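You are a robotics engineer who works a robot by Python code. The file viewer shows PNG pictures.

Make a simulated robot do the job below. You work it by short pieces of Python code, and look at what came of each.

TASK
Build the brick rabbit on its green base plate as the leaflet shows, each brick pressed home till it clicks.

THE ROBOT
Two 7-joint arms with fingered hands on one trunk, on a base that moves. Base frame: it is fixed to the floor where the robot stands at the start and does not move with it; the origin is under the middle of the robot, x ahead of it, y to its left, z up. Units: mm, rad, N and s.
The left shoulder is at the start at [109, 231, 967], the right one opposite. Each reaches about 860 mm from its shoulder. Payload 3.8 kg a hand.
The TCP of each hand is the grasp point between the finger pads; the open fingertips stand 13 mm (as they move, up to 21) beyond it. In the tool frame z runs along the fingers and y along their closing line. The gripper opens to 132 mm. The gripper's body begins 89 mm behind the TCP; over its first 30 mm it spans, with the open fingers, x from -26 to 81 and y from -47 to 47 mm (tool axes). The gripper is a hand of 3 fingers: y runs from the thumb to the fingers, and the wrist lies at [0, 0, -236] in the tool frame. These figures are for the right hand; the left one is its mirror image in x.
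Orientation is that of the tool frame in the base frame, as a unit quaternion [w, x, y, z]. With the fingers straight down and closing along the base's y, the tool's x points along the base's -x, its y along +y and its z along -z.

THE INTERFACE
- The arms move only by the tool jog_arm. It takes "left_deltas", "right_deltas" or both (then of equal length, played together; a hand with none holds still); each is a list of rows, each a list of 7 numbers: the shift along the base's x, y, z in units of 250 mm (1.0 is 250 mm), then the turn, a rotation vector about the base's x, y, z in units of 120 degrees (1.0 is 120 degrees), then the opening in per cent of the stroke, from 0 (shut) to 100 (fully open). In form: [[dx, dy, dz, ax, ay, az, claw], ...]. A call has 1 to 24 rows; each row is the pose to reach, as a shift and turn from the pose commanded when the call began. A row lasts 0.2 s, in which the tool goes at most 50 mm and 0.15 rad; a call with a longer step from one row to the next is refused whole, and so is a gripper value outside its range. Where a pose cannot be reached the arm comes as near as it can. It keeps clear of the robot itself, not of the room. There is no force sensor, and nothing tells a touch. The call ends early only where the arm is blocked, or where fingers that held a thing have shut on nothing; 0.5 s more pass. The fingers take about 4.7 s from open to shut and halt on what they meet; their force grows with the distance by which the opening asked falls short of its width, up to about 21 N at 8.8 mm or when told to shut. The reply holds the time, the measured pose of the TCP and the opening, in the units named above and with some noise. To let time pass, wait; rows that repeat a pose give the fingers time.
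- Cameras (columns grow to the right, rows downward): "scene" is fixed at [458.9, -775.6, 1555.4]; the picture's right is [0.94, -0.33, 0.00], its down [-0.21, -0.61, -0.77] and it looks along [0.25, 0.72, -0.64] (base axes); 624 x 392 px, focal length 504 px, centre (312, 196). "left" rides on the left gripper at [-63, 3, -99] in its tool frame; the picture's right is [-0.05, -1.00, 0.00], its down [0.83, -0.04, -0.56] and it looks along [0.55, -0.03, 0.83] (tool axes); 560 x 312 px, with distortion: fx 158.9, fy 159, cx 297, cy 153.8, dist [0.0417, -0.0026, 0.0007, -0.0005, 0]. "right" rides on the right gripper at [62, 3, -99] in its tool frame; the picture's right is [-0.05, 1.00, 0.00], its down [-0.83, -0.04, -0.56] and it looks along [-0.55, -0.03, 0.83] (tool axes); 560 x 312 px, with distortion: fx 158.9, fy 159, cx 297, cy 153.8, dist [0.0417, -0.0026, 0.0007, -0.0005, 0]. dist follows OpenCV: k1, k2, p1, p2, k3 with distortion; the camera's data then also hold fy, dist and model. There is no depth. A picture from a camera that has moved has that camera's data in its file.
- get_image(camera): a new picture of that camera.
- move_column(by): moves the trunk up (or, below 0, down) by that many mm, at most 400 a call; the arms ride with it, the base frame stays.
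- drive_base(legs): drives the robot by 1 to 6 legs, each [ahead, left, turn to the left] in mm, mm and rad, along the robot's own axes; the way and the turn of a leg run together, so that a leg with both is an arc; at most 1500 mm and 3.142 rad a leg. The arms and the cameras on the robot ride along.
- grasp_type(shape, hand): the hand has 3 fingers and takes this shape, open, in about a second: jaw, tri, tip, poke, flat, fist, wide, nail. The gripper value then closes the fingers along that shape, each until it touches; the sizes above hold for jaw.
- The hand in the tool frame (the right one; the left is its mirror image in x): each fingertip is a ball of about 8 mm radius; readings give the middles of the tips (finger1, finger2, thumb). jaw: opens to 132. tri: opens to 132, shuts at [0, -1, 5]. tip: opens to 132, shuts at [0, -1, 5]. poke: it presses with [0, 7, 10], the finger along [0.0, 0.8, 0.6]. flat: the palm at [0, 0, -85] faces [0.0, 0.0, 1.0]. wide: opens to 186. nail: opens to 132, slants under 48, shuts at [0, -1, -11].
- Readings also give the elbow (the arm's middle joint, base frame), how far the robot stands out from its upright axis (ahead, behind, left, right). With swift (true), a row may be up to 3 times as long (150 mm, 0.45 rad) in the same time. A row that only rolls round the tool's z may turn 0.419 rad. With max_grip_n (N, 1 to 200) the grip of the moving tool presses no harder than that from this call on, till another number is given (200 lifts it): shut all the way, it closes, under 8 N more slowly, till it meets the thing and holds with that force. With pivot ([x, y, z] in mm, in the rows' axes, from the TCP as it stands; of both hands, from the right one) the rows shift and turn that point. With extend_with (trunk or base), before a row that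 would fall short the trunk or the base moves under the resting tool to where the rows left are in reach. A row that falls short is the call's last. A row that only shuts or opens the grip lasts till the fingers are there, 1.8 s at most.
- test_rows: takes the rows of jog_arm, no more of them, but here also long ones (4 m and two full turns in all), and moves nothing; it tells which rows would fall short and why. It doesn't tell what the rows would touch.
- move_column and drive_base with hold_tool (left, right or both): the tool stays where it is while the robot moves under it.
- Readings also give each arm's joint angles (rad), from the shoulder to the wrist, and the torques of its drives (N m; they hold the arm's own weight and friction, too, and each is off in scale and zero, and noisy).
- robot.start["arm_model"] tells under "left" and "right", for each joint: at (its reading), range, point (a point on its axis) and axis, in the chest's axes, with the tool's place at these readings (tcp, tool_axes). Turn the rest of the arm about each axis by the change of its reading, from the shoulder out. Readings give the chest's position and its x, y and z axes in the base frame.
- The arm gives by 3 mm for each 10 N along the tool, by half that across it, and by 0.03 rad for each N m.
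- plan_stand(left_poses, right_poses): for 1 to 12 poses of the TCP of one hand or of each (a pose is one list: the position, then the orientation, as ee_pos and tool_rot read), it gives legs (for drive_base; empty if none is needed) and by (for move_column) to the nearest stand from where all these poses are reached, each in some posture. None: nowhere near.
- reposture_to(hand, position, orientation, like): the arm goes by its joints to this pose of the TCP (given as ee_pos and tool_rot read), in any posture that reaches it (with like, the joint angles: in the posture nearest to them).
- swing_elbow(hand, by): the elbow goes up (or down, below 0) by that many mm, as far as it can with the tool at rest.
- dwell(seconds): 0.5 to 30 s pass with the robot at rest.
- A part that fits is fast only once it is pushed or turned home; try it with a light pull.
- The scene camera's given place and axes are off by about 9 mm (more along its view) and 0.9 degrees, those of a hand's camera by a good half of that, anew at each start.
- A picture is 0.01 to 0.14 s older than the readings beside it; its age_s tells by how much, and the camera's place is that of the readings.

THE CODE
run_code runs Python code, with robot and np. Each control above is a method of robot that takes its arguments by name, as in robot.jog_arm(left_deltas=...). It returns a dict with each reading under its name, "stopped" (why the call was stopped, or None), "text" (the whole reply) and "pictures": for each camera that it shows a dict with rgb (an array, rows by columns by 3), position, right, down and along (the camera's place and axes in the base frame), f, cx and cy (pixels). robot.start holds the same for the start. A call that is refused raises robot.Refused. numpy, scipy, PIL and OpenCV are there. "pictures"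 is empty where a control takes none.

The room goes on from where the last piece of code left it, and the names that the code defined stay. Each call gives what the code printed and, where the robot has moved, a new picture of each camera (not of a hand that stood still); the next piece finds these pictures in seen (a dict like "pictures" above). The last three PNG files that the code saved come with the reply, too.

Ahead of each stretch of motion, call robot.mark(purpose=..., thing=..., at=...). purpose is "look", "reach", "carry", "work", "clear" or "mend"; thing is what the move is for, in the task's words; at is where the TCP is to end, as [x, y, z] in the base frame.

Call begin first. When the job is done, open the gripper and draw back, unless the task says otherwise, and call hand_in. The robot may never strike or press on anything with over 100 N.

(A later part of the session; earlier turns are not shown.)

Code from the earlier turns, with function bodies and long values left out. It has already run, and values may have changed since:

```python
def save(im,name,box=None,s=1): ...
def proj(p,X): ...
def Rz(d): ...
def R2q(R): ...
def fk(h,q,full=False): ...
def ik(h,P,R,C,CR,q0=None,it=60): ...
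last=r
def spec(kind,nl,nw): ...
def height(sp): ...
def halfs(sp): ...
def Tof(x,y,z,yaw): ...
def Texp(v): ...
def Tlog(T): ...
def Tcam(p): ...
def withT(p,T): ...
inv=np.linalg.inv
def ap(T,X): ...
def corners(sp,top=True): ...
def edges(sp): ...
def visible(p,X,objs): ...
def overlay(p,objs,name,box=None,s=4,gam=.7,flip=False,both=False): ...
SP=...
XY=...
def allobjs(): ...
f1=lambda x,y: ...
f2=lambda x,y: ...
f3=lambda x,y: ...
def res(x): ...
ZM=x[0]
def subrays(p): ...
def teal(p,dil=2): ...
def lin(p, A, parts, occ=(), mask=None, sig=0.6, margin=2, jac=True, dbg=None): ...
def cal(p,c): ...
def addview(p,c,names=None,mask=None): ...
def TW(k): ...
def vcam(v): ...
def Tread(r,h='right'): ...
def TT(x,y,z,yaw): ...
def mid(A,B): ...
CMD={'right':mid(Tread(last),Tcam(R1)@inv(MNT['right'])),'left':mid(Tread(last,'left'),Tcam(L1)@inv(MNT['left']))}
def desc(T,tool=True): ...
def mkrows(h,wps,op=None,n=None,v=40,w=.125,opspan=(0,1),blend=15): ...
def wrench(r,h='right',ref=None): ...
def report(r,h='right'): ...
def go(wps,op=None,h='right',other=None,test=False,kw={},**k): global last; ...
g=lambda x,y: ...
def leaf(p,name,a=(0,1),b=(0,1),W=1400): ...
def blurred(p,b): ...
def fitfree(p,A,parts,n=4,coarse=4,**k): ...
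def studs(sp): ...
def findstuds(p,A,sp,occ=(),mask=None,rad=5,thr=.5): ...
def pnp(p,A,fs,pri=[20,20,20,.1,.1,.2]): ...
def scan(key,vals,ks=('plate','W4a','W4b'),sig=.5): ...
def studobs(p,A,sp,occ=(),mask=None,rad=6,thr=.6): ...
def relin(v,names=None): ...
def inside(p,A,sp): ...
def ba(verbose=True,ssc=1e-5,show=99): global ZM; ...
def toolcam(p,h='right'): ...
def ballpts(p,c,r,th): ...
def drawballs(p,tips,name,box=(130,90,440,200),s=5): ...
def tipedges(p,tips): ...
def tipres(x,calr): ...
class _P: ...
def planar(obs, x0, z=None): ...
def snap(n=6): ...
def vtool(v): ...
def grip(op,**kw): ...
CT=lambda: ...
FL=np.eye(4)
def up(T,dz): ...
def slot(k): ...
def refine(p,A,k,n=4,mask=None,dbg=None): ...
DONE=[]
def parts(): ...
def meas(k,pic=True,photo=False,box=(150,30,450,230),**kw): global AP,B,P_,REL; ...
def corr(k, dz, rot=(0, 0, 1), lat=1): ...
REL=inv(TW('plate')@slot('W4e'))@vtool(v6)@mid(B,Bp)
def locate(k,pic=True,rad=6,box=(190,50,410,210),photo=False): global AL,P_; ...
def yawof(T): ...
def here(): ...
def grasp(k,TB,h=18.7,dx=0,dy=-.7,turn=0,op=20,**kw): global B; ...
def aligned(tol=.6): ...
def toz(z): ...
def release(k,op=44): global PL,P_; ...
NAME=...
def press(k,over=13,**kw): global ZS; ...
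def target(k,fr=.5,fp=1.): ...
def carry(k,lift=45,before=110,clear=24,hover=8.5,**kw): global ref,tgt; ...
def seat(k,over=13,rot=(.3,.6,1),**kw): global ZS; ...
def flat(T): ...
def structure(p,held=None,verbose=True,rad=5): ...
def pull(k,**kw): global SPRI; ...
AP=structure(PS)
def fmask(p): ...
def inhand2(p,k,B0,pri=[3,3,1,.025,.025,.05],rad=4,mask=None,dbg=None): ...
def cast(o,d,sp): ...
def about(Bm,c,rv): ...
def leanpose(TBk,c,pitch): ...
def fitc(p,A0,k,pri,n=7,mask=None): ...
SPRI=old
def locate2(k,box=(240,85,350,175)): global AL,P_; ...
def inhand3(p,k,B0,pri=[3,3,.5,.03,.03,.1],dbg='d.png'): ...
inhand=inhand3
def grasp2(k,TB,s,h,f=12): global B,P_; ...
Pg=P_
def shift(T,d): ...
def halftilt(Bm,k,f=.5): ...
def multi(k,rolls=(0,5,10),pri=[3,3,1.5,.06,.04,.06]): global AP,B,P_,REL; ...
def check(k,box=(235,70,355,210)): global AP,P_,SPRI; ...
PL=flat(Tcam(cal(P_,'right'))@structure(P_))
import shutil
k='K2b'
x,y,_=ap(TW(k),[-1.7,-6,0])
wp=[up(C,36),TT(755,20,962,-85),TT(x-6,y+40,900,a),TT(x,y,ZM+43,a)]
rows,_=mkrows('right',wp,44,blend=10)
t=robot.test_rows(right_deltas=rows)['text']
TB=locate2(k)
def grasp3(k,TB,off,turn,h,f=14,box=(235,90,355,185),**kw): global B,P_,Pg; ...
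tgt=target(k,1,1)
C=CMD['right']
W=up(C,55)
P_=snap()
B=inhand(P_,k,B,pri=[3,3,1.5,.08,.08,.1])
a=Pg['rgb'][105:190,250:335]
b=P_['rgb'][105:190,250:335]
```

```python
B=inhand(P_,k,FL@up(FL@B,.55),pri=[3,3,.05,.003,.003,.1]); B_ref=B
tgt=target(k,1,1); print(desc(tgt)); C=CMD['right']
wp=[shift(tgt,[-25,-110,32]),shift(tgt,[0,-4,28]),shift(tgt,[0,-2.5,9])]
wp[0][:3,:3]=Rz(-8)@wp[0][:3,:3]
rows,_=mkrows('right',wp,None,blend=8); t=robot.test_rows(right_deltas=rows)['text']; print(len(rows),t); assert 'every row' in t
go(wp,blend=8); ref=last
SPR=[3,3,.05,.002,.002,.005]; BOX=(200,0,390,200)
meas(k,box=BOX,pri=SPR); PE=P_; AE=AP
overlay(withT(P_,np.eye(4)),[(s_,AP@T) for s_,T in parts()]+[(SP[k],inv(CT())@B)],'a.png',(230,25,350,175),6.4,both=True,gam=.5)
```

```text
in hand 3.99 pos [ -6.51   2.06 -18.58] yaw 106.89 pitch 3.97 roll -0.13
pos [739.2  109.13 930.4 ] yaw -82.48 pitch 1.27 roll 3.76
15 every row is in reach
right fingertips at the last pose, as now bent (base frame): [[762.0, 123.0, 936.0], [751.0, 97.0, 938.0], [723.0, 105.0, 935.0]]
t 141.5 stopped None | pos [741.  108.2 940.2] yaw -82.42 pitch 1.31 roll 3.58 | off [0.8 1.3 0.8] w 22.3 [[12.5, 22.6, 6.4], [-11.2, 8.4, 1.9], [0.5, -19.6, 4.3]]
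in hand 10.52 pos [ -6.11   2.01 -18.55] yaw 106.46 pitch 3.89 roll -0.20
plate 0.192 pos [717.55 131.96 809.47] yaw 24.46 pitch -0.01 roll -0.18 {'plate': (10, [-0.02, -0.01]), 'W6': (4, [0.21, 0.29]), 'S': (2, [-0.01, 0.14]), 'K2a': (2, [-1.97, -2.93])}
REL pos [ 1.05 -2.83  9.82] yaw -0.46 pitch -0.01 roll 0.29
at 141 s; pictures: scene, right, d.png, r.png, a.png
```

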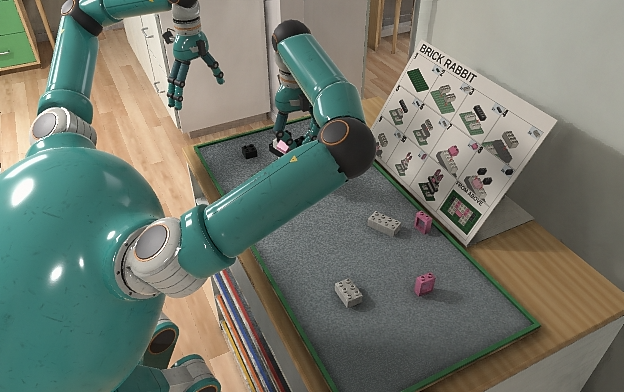

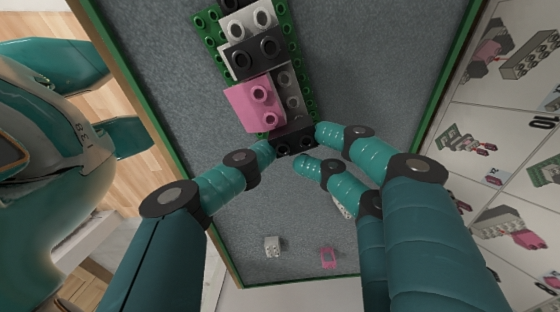

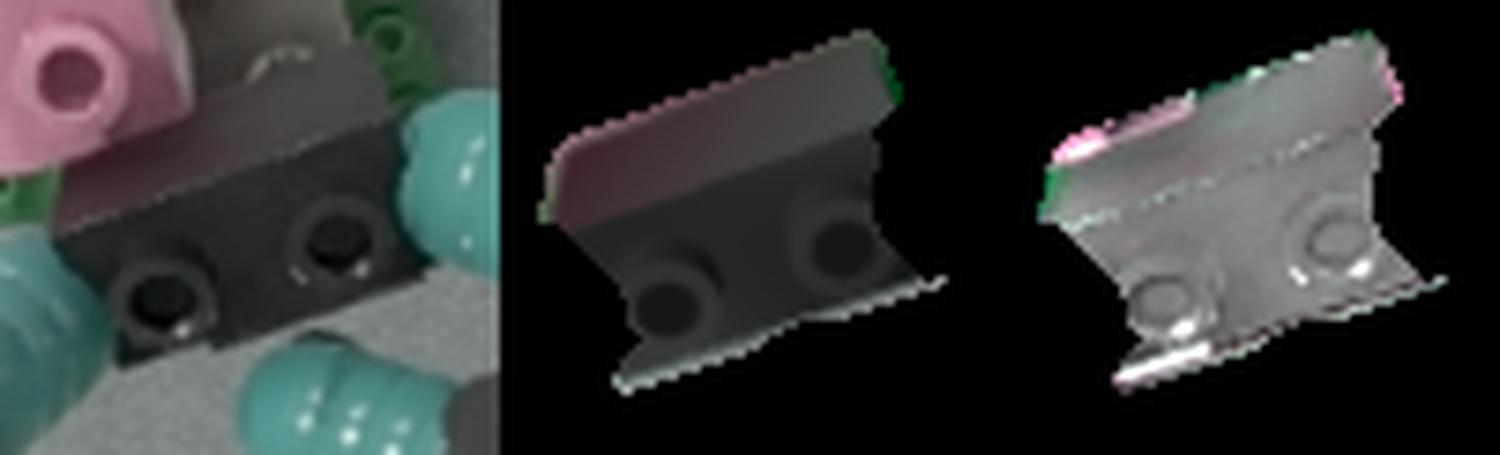

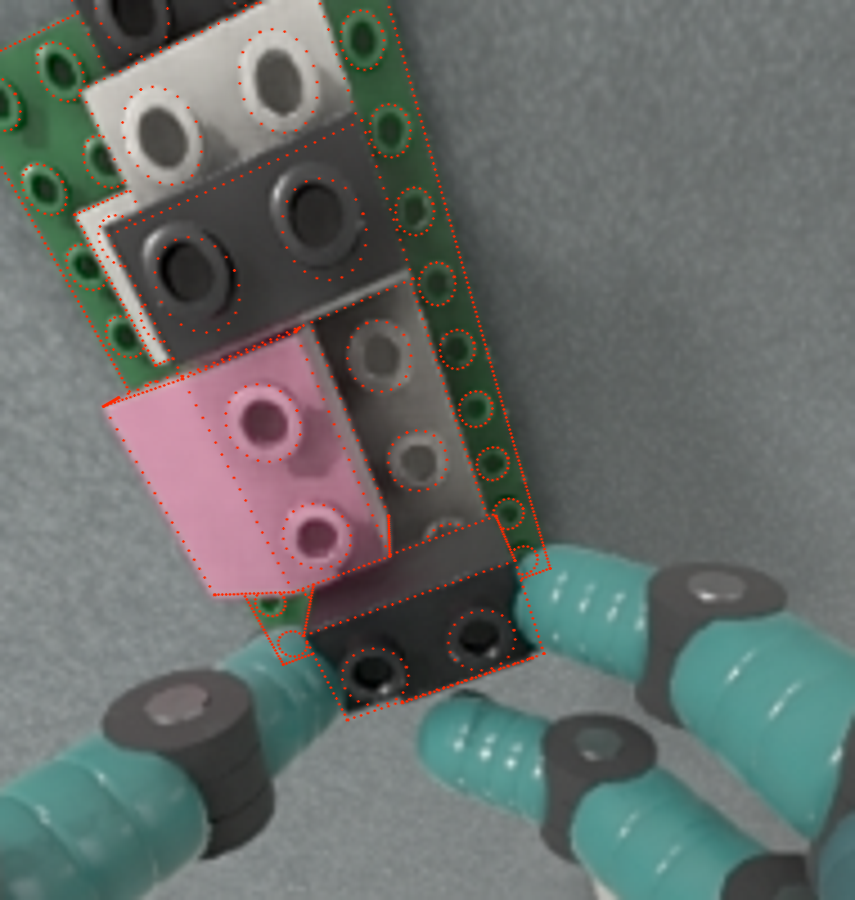

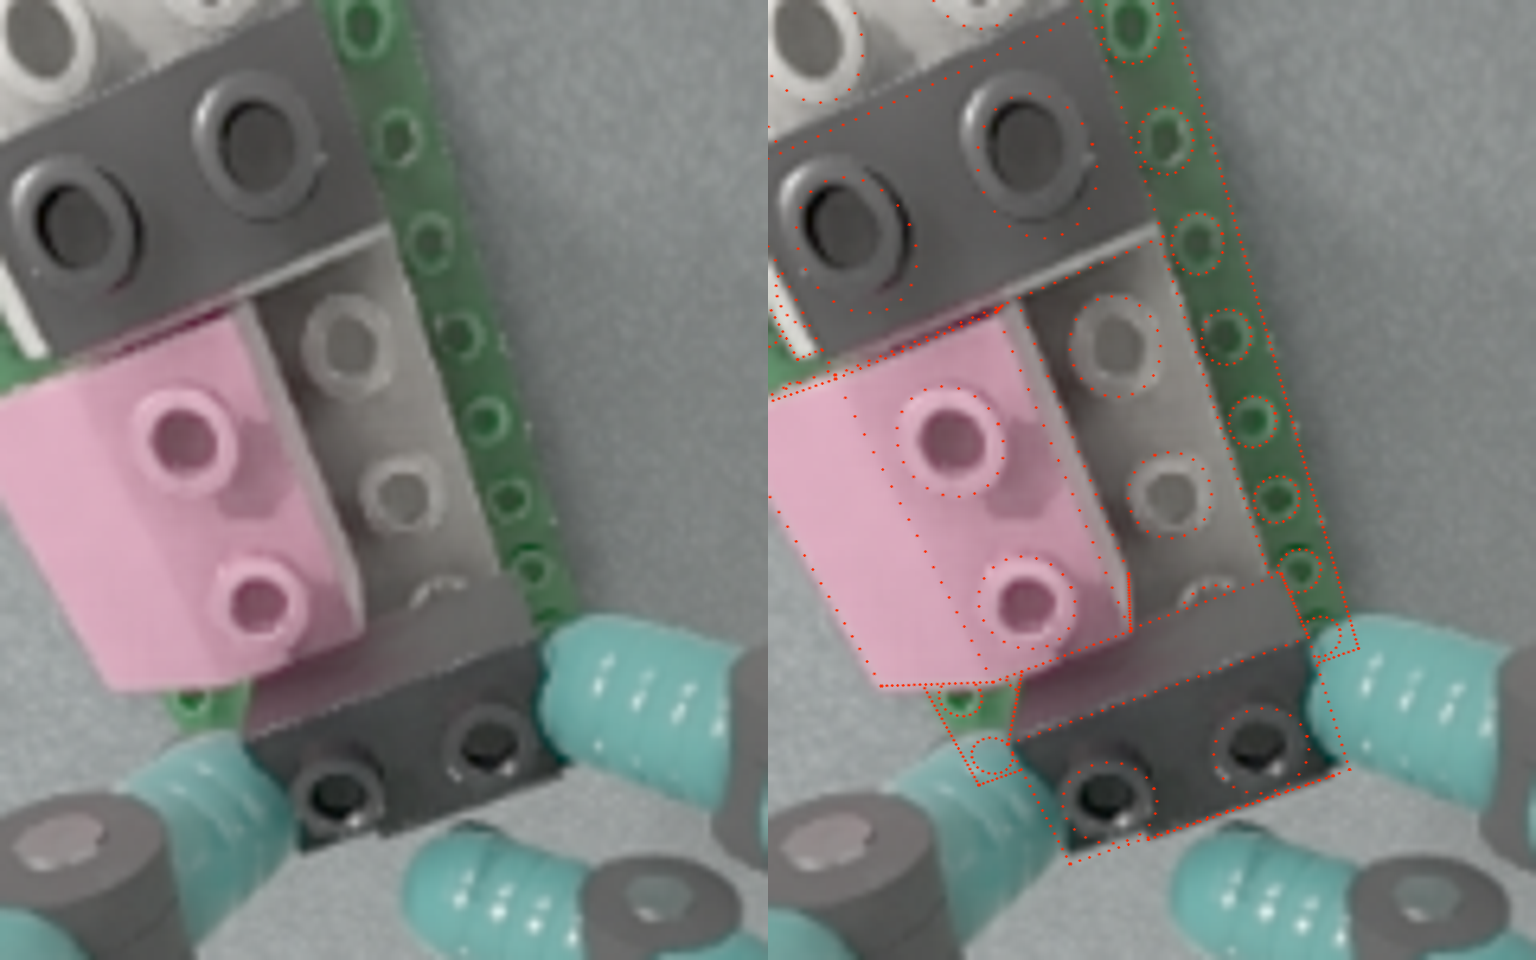

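```python
SKIP={'K2a'}
def structure(p,held=None,verbose=True,rad=5):
    Tc=Tcam(cal(p,'right')); A0=A=inv(Tc)@PL; m=teal(p,1); ps=parts(); p0=withT(p,np.eye(4)); nm=['plate']+DONE
    for rd in (rad,2.5):
        fs=[]; who=[]
        for i,(sp,T) in enumerate(ps):
            occ=[(s_,A@T_) for j,(s_,T_) in enumerate(ps) if j>i]+([held] if held else [])
            f=findstuds(p,A@T,sp,occ,m,rad=rd,thr=.7); fs+=[(ap(T,a[0]),)+a[1:] for a in f]; who+=[i]*len(f)
        A,e=pnp(p,A0,[f for f,i in zip(fs,who) if nm[i] not in SKIP],SPRI)
    err=np.array([f[1] for f in fs])-proj(p0,ap(A,[f[0] for f in fs])); who=np.array(who)
    if verbose: print('plate',round(e,3),desc(Tc@A,False),{nm[i]:(int((who==i).sum()),np.median(err[who==i],0).round(2).tolist()) for i in np.unique(who)})
    return A
def deglint(p):
    q=dict(p); g_=p['rgb']; from scipy.ndimage import median_filter
    q['rgb']=np.minimum(g_,median_filter(g_,size=(5,5,1))*1.35+2); return q
def inhand4(p,k,B0,pri=[3,3,.05,.002,.002,.01]):
    A0=A=inv(CT())@B0; q=deglint(p) if k[0]=='K' else p
    for rd in (4,2):
        fs=findstuds(q,A,SP[k],rad=rd,thr=.5); A,e=pnp(p,A0,fs,pri)
    print('in hand',len(fs),round(e,3),desc(FL@CT()@A,False)); return CT()@A
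AE=structure(PE,(SP[k],inv(CT())@B))
A,r=fitc(PE,AE@slot('K2a')@Texp([0,0,.5,-.05,0,0]),'K2a',[2,2,2,.05,.05,.05],n=14); print('eye1',desc(inv(AE@slot('K2a'))@A,False))
inhand4(Pg,k,B_ref)
inhand=inhand4; SPR=[3,3,.05,.002,.002,.01]; B=B_ref
meas(k,pic=False,pri=SPR)
ZS_=CMD['right'][2,3]-REL[2,3]
go(shift(corr(k,4.6-REL[2,3]),[0,-.2,0]),n=2); meas(k,pic=False,pri=SPR)
if np.hypot(*REL[:2,3])<1.5:
    go(corr(k,3.0-REL[2,3]),n=1); meas(k,box=BOX,pri=SPR)
```

```text
plate 0.098 pos [717.54 131.99 809.35] yaw 24.46 pitch 0.00 roll -0.08 {'plate': (10, [-0.01, -0.01]), 'W6': (4, [0.07, 0.05]), 'S': (2, [-0.18, -0.08]), 'K2a': (2, [-2.17, -3.33])}
eye1 pos [-0.35 -0.98  1.2 ] yaw 0.17 pitch 0.35 roll -6.66
in hand 2 0.064 pos [ -6.21   1.96 -18.56] yaw 106.93 pitch 3.97 roll -0.12
in hand 2 0.086 pos [ -6.81   1.46 -18.54] yaw 106.38 pitch 3.96 roll -0.16
plate 0.087 pos [717.57 131.98 809.41] yaw 24.47 pitch -0.00 roll -0.09 {'plate': (11, [-0.02, -0.01]), 'W6': (4, [0.07, 0.05]), 'S': (2, [-0.19, -0.1]), 'K2a': (2, [-2.16, -3.33])}
REL pos [ 0.69 -1.84  9.92] yaw -0.56 pitch 0.06 roll 0.25
t 142.2 stopped None | pos [738.5 109.5 934.1] yaw -81.84 pitch 1.38 roll 3.51 | off [-0.5  1.5  0. ] w 22.3 [[12.5, 22.6, 6.4], [-11.2, 8.4, 1.9], [0.5, -19.6, 4.3]]
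in hand 2 0.037 pos [ -6.88   1.44 -18.54] yaw 106.33 pitch 3.96 roll -0.17
plate 0.132 pos [716.9  131.63 809.54] yaw 24.51 pitch 0.09 roll -0.06 {'plate': (9, [-0.03, 0.03]), 'W6': (3, [0.13, 0.07]), 'S': (2, [-0.09, -0.12]), 'K2a': (2, [-2.08, -3.49])}
REL pos [-0.31  0.25  4.22] yaw -0.09 pitch 0.08 roll 0.29
t 142.7 stopped None | pos [738.4 109.4 933.6] yaw -81.84 pitch 1.38 roll 3.51 | off [-1.   1.5  0.7] w 22.3 [[12.5, 22.6, 6.4], [-11.2, 8.4, 1.9], [-0.1, -17.5, 3.9]]
in hand 2 0.092 pos [ -6.75   1.45 -18.54] yaw 106.15 pitch 3.95 roll -0.18
plate 0.122 pos [716.95 131.57 809.65] yaw 24.49 pitch 0.07 roll -0.11 {'plate': (9, [-0.0, 0.08]), 'W6': (4, [0.04, 0.03]), 'S': (2, [-0.06, -0.14]), 'K2a': (2, [-2.16, -3.31])}
REL pos [-0.46  0.11  3.61] yaw -0.26 pitch 0.09 roll 0.35
at 143 s; pictures: scene, right, r.png
```

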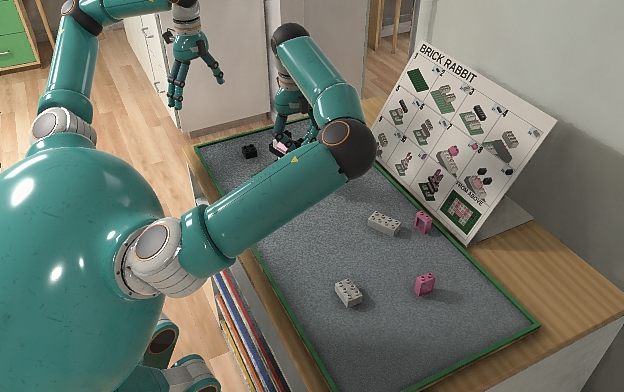

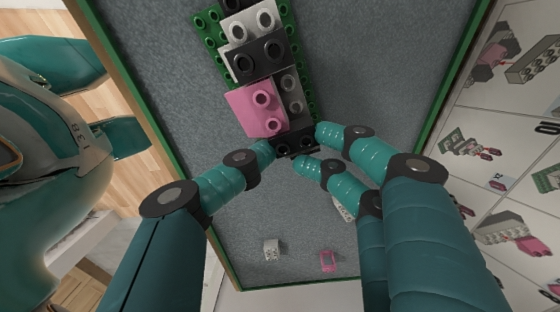

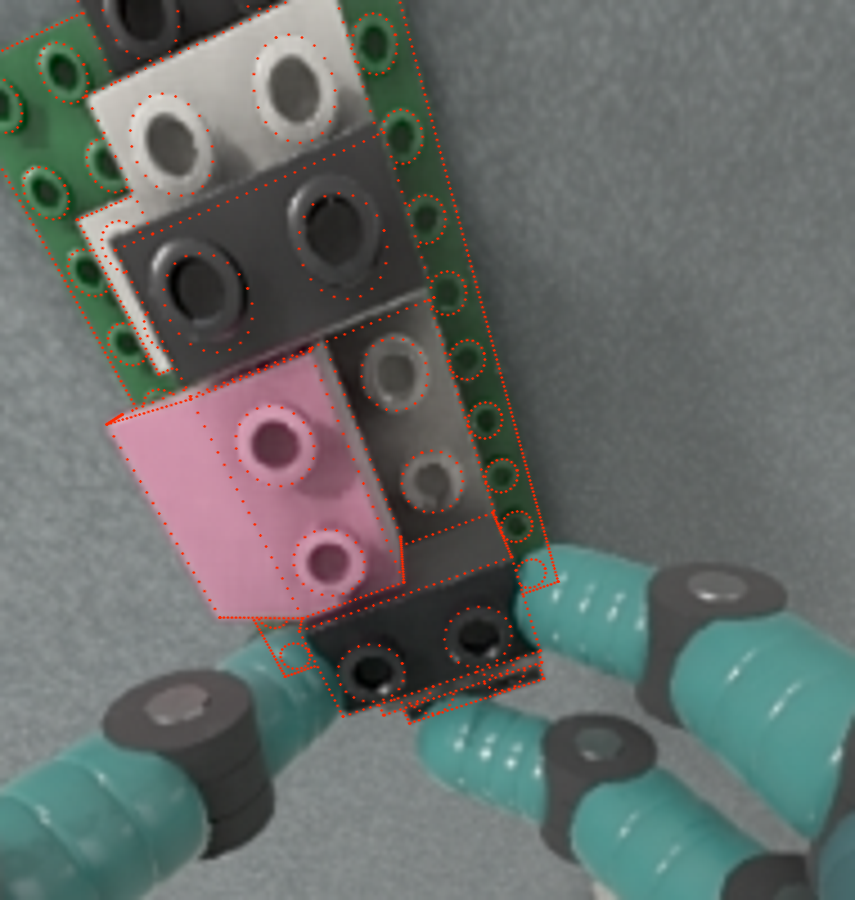

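```python
robot.mark(purpose='work',thing='press home the '+NAME[k],at=tgt[:3,3].round().tolist())
ZS=ZS_; T0=corr(k,0)
go([shift(T0,[0,.3,-1.5]),shift(T0,[0,1.0,-10.5])],n=5,blend=0); print('F',wrench(last,ref=ref))
meas(k,pic=False,pri=SPR)
overlay(withT(P_,np.eye(4)),[(s_,AP@T) for s_,T in parts()]+[(SP[k],AP@slot(k))],'a.png',(230,35,350,185),6.4,both=True,gam=.5)
```

```text
t 144.0 stopped None | pos [738.3 109.8 929.5] yaw -81.67 pitch 1.76 roll 3.78 | off [-1.2  0.9  7.1] w 22.2 [[12.5, 22.6, 6.4], [-11.8, 9.0, 1.9], [-0.1, -17.5, 3.9]]
F [ -0.474   3.664 -11.623  -0.198  -0.076   0.053]
in hand 2 0.197 pos [ -5.75   2.12 -18.56] yaw 106.24 pitch 3.96 roll -0.17
plate 0.12 pos [716.8  131.7  809.68] yaw 24.41 pitch -0.10 roll -0.05 {'plate': (7, [0.02, -0.01]), 'W6': (4, [0.21, 0.21]), 'S': (2, [-0.22, -0.35]), 'K2a': (2, [-2.28, -3.7])}
REL pos [-0.31 -0.45 -1.4 ] yaw 0.19 pitch -0.12 roll 0.54
at 144 s; pictures: scene, right, a.png
```

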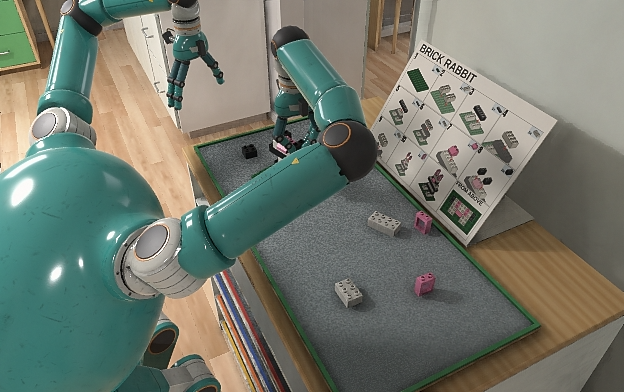

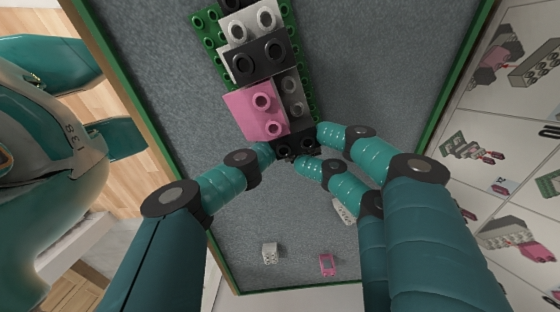

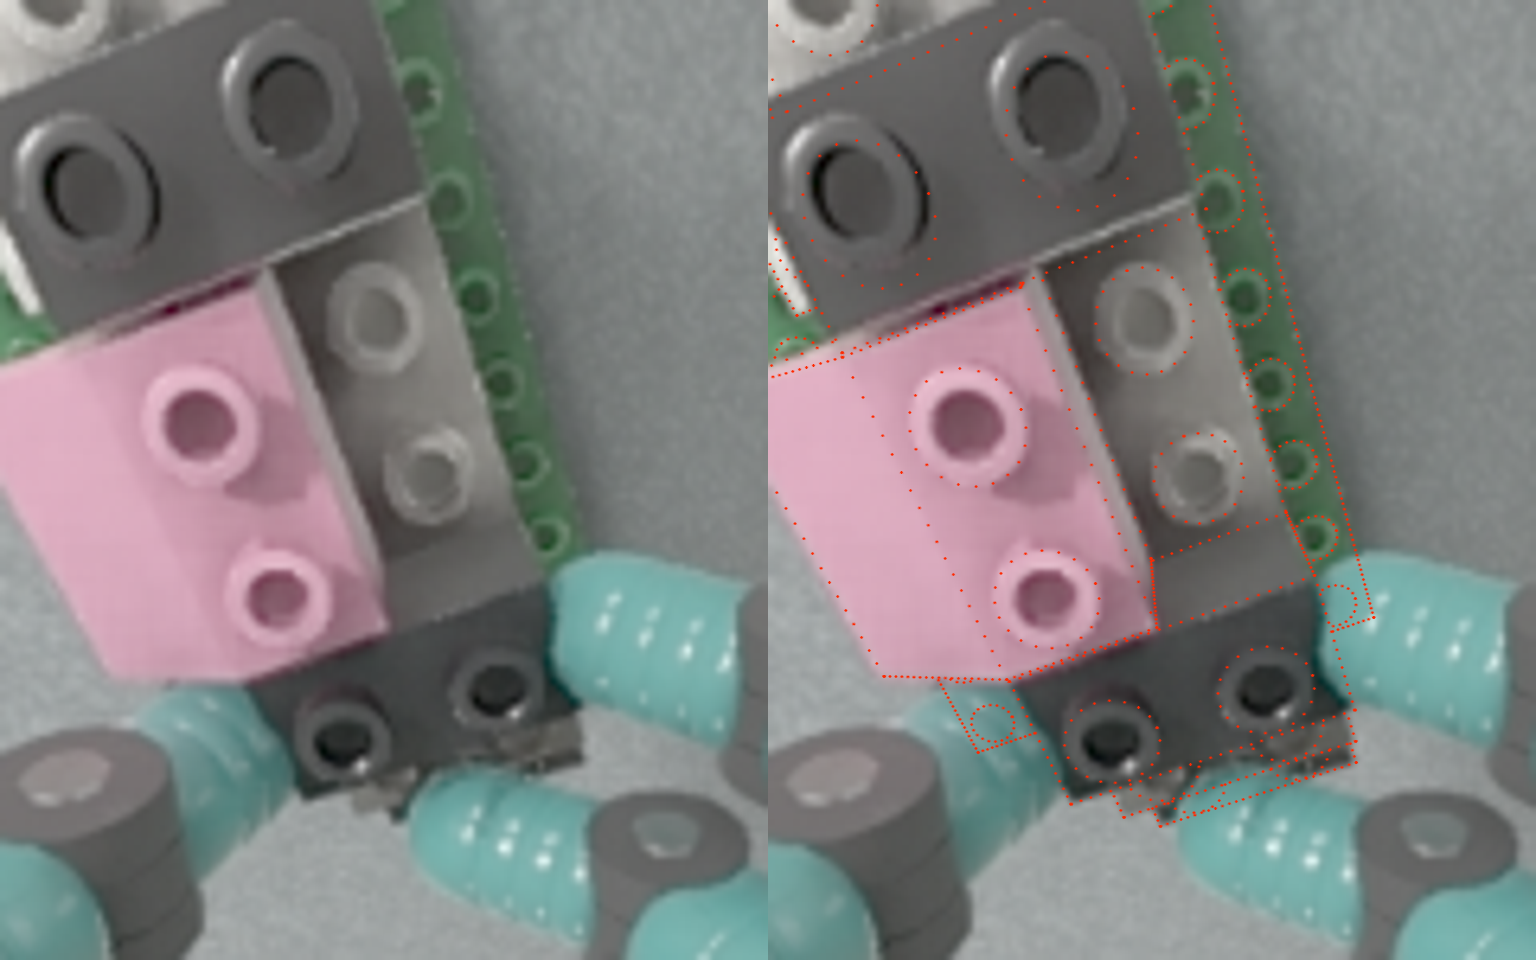

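```python
robot.mark(purpose='work',thing='light pull on the '+NAME[k],at=tgt[:3,3].round().tolist())
PL=flat(Tcam(cal(P_,'right'))@AP); SKIP={'K2a','K2b'}
go(shift(toz(932.3),[0,-.5,0]),n=3); check(k,(230,35,350,185))
```

```text
t 144.9 stopped None | pos [739.1 109.8 932.1] yaw -81.43 pitch 1.45 roll 3.44 | off [-0.6  1.3 -0.2] w 20.7 [[12.5, 22.6, 6.4], [-11.4, 8.3, 1.8], [-0.2, -19.2, 4.1]]
plate 0.086 pos [718.52 132.52 810.08] yaw 24.87 pitch -1.21 roll -0.25 {'plate': (10, [-0.01, 0.01]), 'W6': (3, [0.01, 0.09]), 'S': (2, [-0.1, -0.13]), 'K2a': (2, [-2.36, -3.42]), 'K2b': (2, [-0.25, 0.18])}
structure rose 0.75
at 145 s; pictures: scene, right, a.png
```

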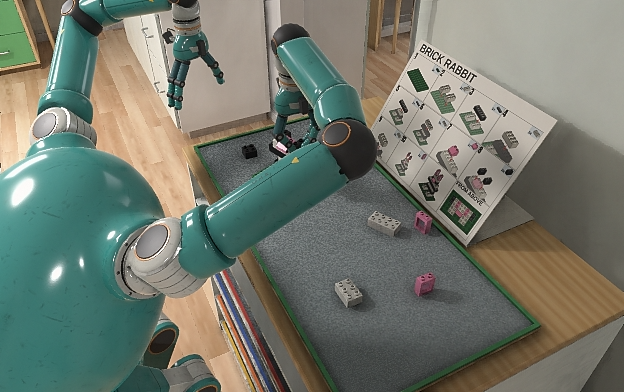

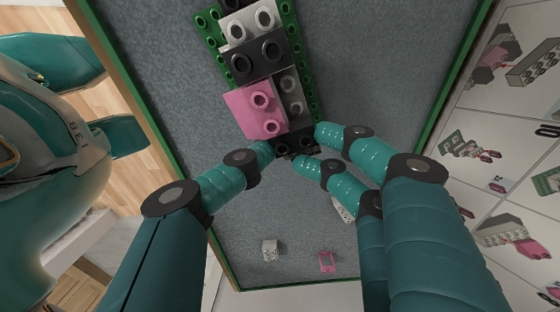

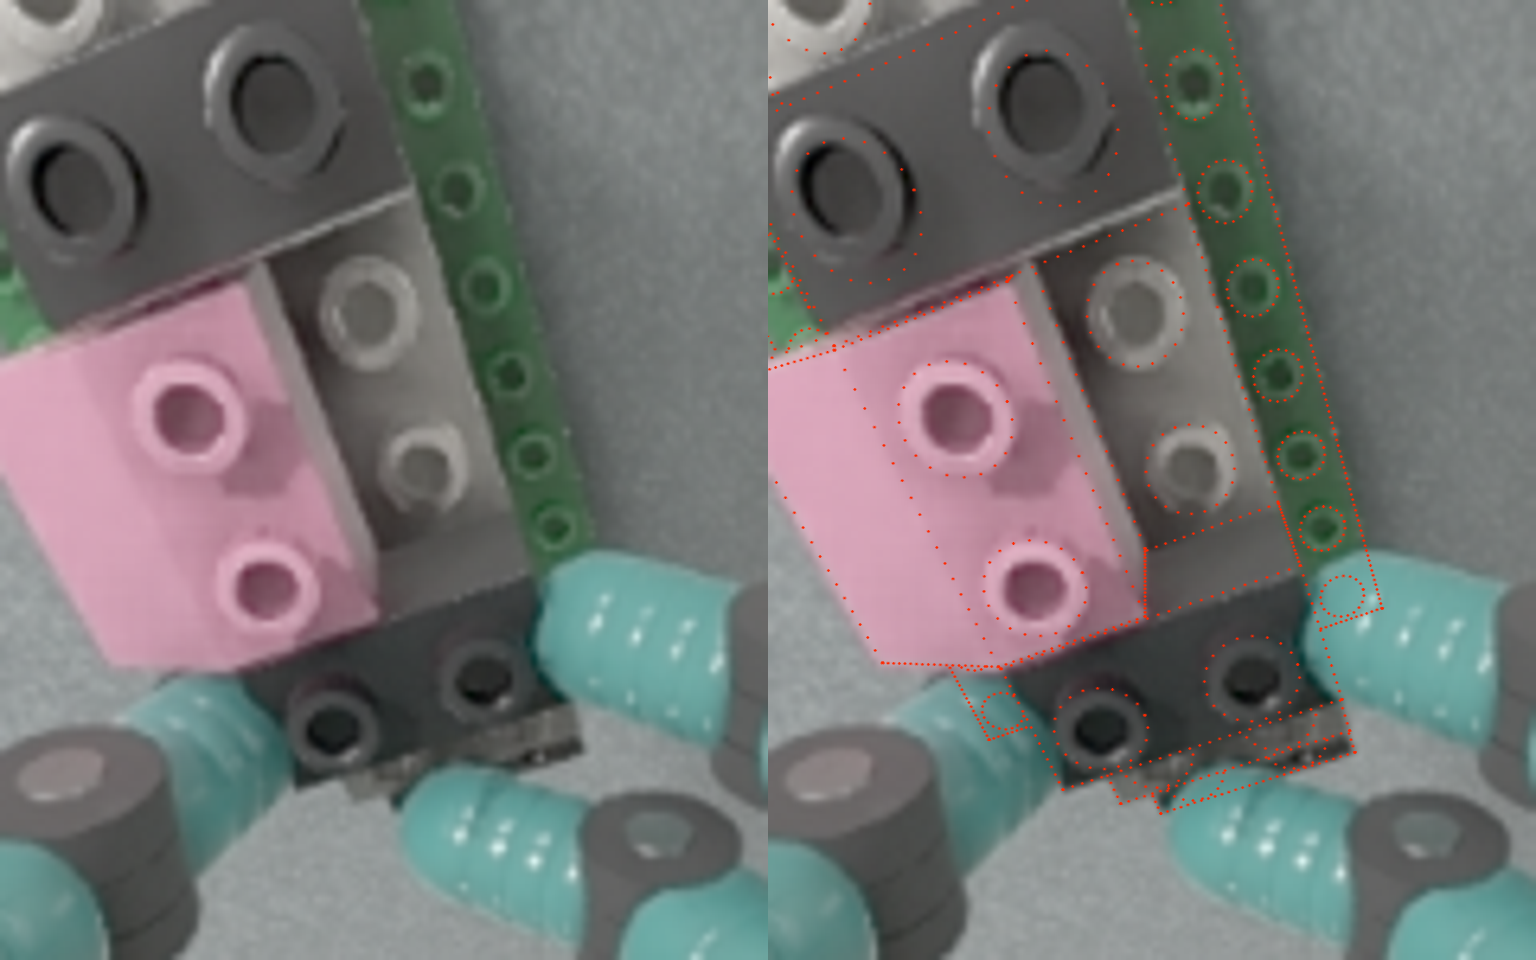

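```python
robot.mark(purpose='clear',thing=NAME[k],at=up(CMD['right'],28)[:3,3].round().tolist())
go(shift(toz(929.6),[.8,0,0]),n=1); grip(44)
check(k,(230,35,350,185)); DONE.append(k); PL=flat(Tcam(cal(P_,'right'))@structure(P_))
k='K2a'; W=PL@slot(k); c=ap(W,[-1.7,6.6,19.3]); Tg=TT(*c,yawof(W)-77.5); Tg[:3,3]-=[-.3,1.2,.4]
robot.mark(purpose='mend',thing=NAME[k],at=Tg[:3,3].round().tolist())
go([up(CMD['right'],31),up(Tg,32),up(Tg,25)],blend=5,v=25)
P_=snap(); AP=structure(P_); PL=flat(Tcam(cal(P_,'right'))@AP)
print('tips in slot frame',ap(inv(AP@slot(k))@inv(CT()),last['right_fingertips']+[[0,0,0]]))
overlay(withT(P_,np.eye(4)),[(s_,AP@T) for s_,T in parts()],'r.png',(230,45,350,195),6.4,both=True,gam=.5)
```

```text
t 146.3 stopped None | pos [741.4 110.8 931. ] yaw -81.59 pitch 1.60 roll 3.61 | off [1.  2.  1.4] w 20.8 [[12.5, 22.6, 6.4], [-11.8, 8.8, 1.7], [0.0, -18.2, 4.7]]
t 147.8 stopped None | pos [739.3 110.  929.7] yaw -81.59 pitch 1.44 roll 3.60 | off [-1.1  1.2  0.1] w 43.6 [[12.1, 32.1, 5.6], [-11.6, 28.9, 4.7], [0.1, -31.9, 4.5]]
plate 0.078 pos [719.18 133.39 809.68] yaw 24.77 pitch -0.06 roll -0.12 {'plate': (4, [-0.03, -0.02]), 'W6': (4, [0.17, 0.08]), 'S': (2, [-0.08, -0.21]), 'K2a': (2, [-2.24, -3.92]), 'K2b': (2, [-0.41, 0.15])}
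structure rose -0.0
plate 0.082 pos [719.16 133.41 809.66] yaw 24.78 pitch -0.05 roll -0.10 {'plate': (4, [0.0, 0.0]), 'W6': (4, [0.17, 0.07]), 'S': (2, [-0.11, -0.22]), 'K2a': (2, [-2.23, -3.87]), 'K2b': (2, [-0.42, 0.16])}
t 149.6 stopped None | pos [718.4 165.8 955. ] yaw -52.82 pitch -0.36 roll 0.05 | off [-1.2 -0.2 -1. ] w 43.6 [[12.7, 30.0, 5.0], [-11.8, 29.9, 4.6], [0.1, -31.9, 4.5]]
plate 0.076 pos [718.7  132.78 809.57] yaw 24.71 pitch -0.13 roll -0.19 {'plate': (16, [-0.02, 0.02]), 'W4e': (4, [0.03, -0.05]), 'K8': (2, [0.04, 0.05]), 'W6': (2, [-0.35, -0.15]), 'S': (2, [0.08, 0.06]), 'K2a': (2, [-0.15, -1.1]), 'K2b': (2, [-0.07, 0.05])}
tips in slot frame [[ 23.835  24.295  38.155]
 [ 29.028   0.352  38.598]
 [-33.884  -1.371  38.715]
 [ -2.714   5.427  43.195]]
at 150 s; pictures: scene, right, a.png, r.png
```

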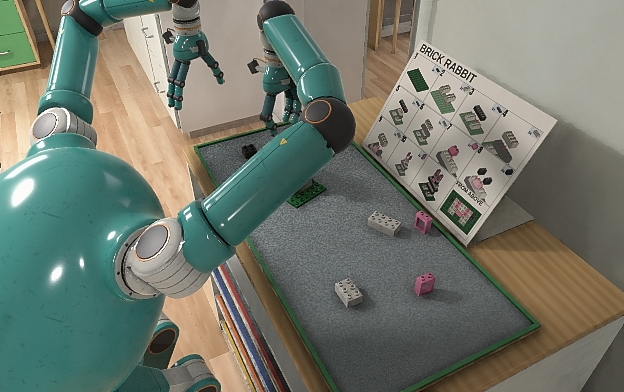

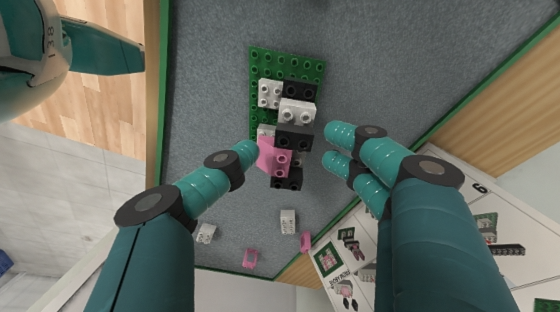

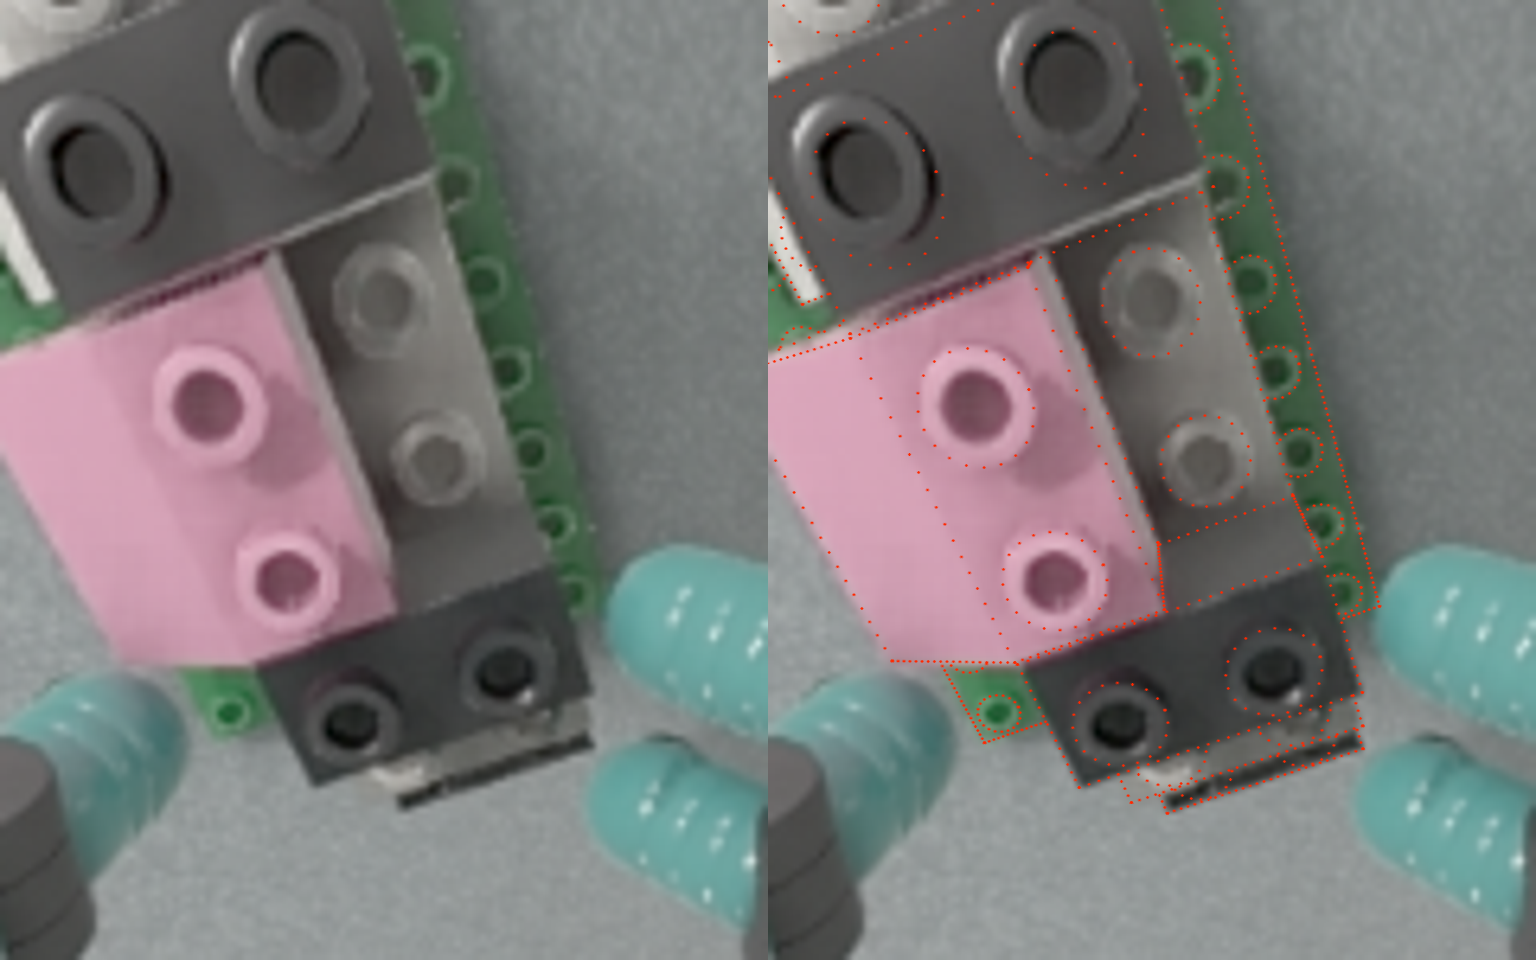

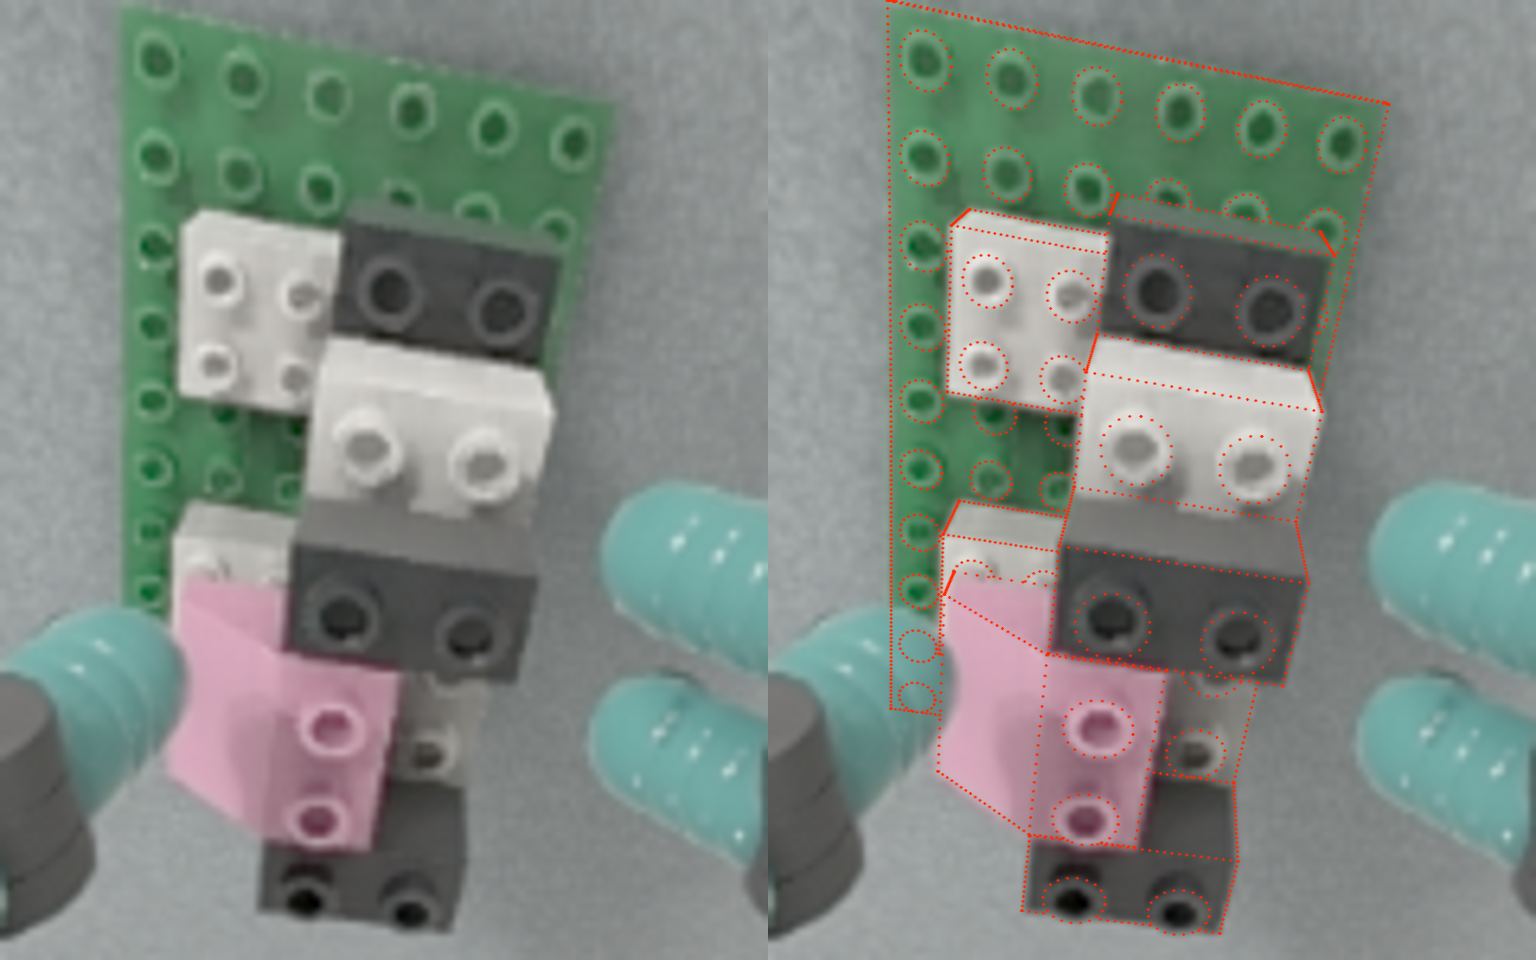

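```python
def tcpin(k): return ap(inv(AP@slot(k))@inv(CT()),[0,0,0])
go(shift(CMD['right'],np.array([-2.4,6.7,19.4])-tcpin(k)),n=3); ref=last
P_=snap(); AP=structure(P_); print(tcpin(k))
d=np.array([-2.4,6.7,19.4])-tcpin(k)
if np.abs(d).max()>1.2: go(shift(CMD['right'],d*.8),n=1)
grip(16,max_grip_n=16); print('F',wrench(last,ref=ref))
check(k,(230,55,350,205)); print('tips in slot frame',ap(inv(AP@slot(k))@inv(CT()),last['right_fingertips']+[[0,0,0]]))
```

```text
t 150.7 stopped None | pos [719.3 167.1 932.3] yaw -52.87 pitch -0.15 roll -0.05 | off [-0.1 -0.2  0. ] w 43.6 [[12.7, 30.0, 5.0], [-11.8, 29.9, 4.6], [0.1, -31.9, 4.5]]
plate 0.096 pos [718.66 132.63 810.02] yaw 24.82 pitch -0.03 roll -0.07 {'plate': (15, [-0.0, 0.0]), 'W4e': (3, [-0.06, 0.07]), 'K8': (2, [0.11, -0.02]), 'W6': (2, [-0.18, -0.17]), 'S': (2, [0.08, 0.14]), 'K2a': (2, [-0.45, -1.24]), 'K2b': (2, [0.14, 0.04])}
[-0.572  6.728 20.094]
t 151.1 stopped None | pos [717.7 168.4 931.2] yaw -52.87 pitch -0.21 roll 0.10 | off [-0.4  1.8 -0.5] w 43.6 [[12.7, 30.0, 5.0], [-11.8, 29.9, 4.6], [0.1, -31.9, 4.5]]
t 152.4 stopped None | pos [717.8 168.3 931.3] yaw -52.87 pitch -0.21 roll 0.10 | off [-0.3  1.7 -0.4] w 22.9 [[11.6, 8.7, 1.4], [-12.0, 24.2, 7.1], [-0.2, -18.1, 2.9]]
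F [-0.224  0.326  0.055 -0.111 -0.    -0.024]
plate 0.085 pos [718.75 134.51 811.61] yaw 23.76 pitch 0.81 roll -0.18 {'plate': (16, [0.02, 0.02]), 'W4e': (4, [-0.02, -0.14]), 'K8': (2, [0.01, 0.0]), 'S': (2, [0.01, 0.14]), 'K2a': (2, [0.69, -0.39]), 'K2b': (2, [0.15, 0.01])}
structure rose 1.55
tips in slot frame [[  0.619  18.947  16.897]
 [ 21.247  -0.437  11.563]
 [-22.701   1.273  15.004]
 [ -5.189   5.651  18.204]]
at 152 s; pictures: scene, right, a.png
```

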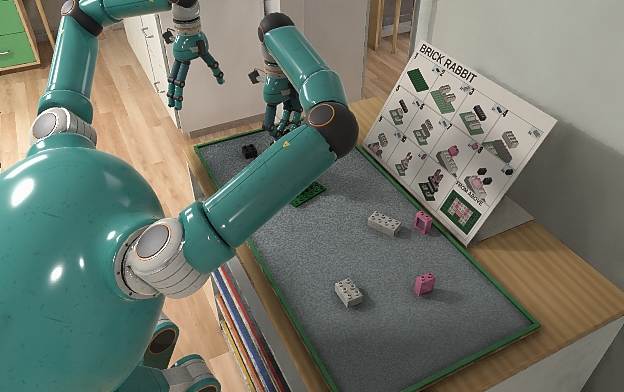

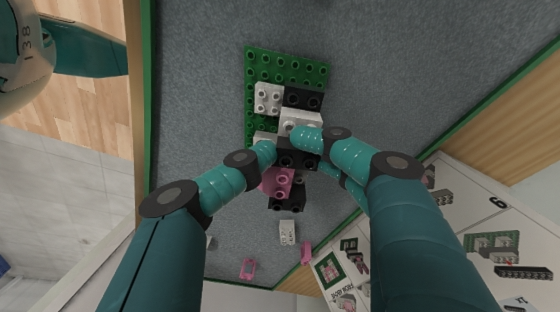

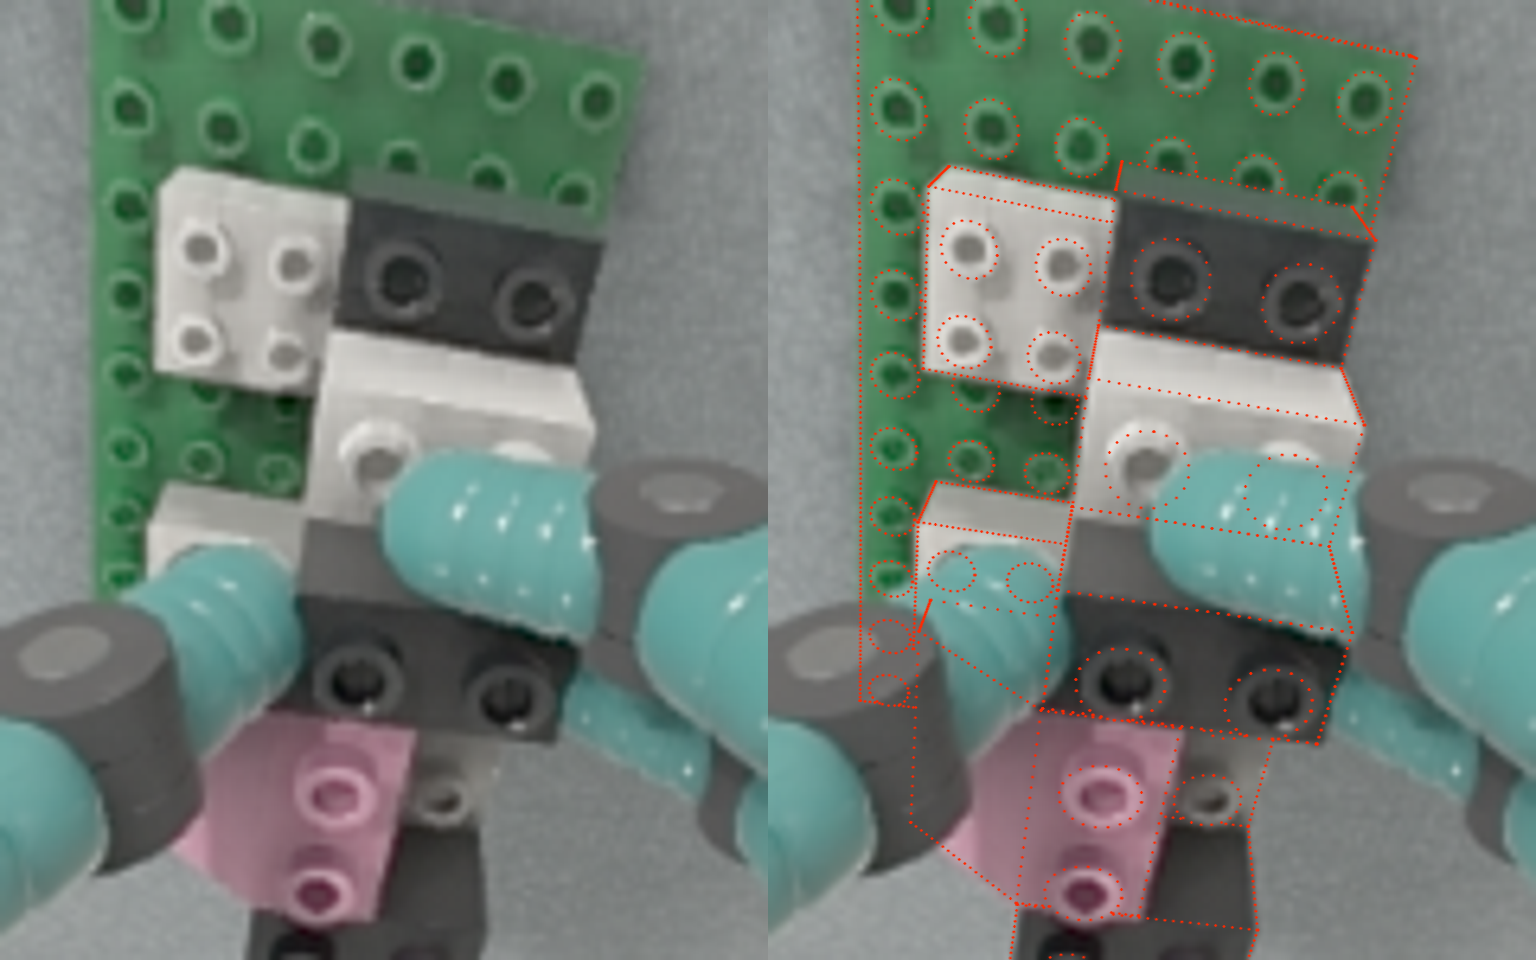

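```python
T0=CMD['right'].copy()
go([shift(T0,[-.5,-.3,-2]),shift(T0,[-.5,-2.0,-11.5])],n=5,blend=0); print('F',wrench(last,ref=ref))
PL=flat(Tcam(cal(P_,'right'))@AP)
check(k,(230,55,350,205)); print('tips in slot frame',ap(inv(AP@slot(k))@inv(CT()),last['right_fingertips']+[[0,0,0]]))
```

```text
t 153.8 stopped None | pos [717.5 165.9 928.5] yaw -52.72 pitch -0.10 roll 0.56 | off [-0.9  1.3  8.3] w 23.9 [[11.6, 7.0, 0.8], [-11.3, 23.7, 5.9], [-0.2, -18.1, 2.9]]
F [  1.065  -0.099 -13.309   0.018  -0.08   -0.077]
plate 0.091 pos [719.4  134.68 810.93] yaw 23.92 pitch -0.00 roll -0.07 {'plate': (15, [-0.01, 0.0]), 'W4e': (4, [-0.08, -0.1]), 'K8': (2, [0.12, 0.01]), 'W6': (1, [-0.31, 0.2]), 'S': (2, [0.03, -0.03]), 'K2a': (2, [-0.19, -0.16]), 'K2b': (2, [0.17, -0.09])}
structure rose 1.15
tips in slot frame [[ -0.917  17.761  14.326]
 [ 20.671  -0.657   9.42 ]
 [-22.591   0.487  11.979]
 [ -5.057   4.857  15.065]]
at 154 s; pictures: scene, right, a.png
```

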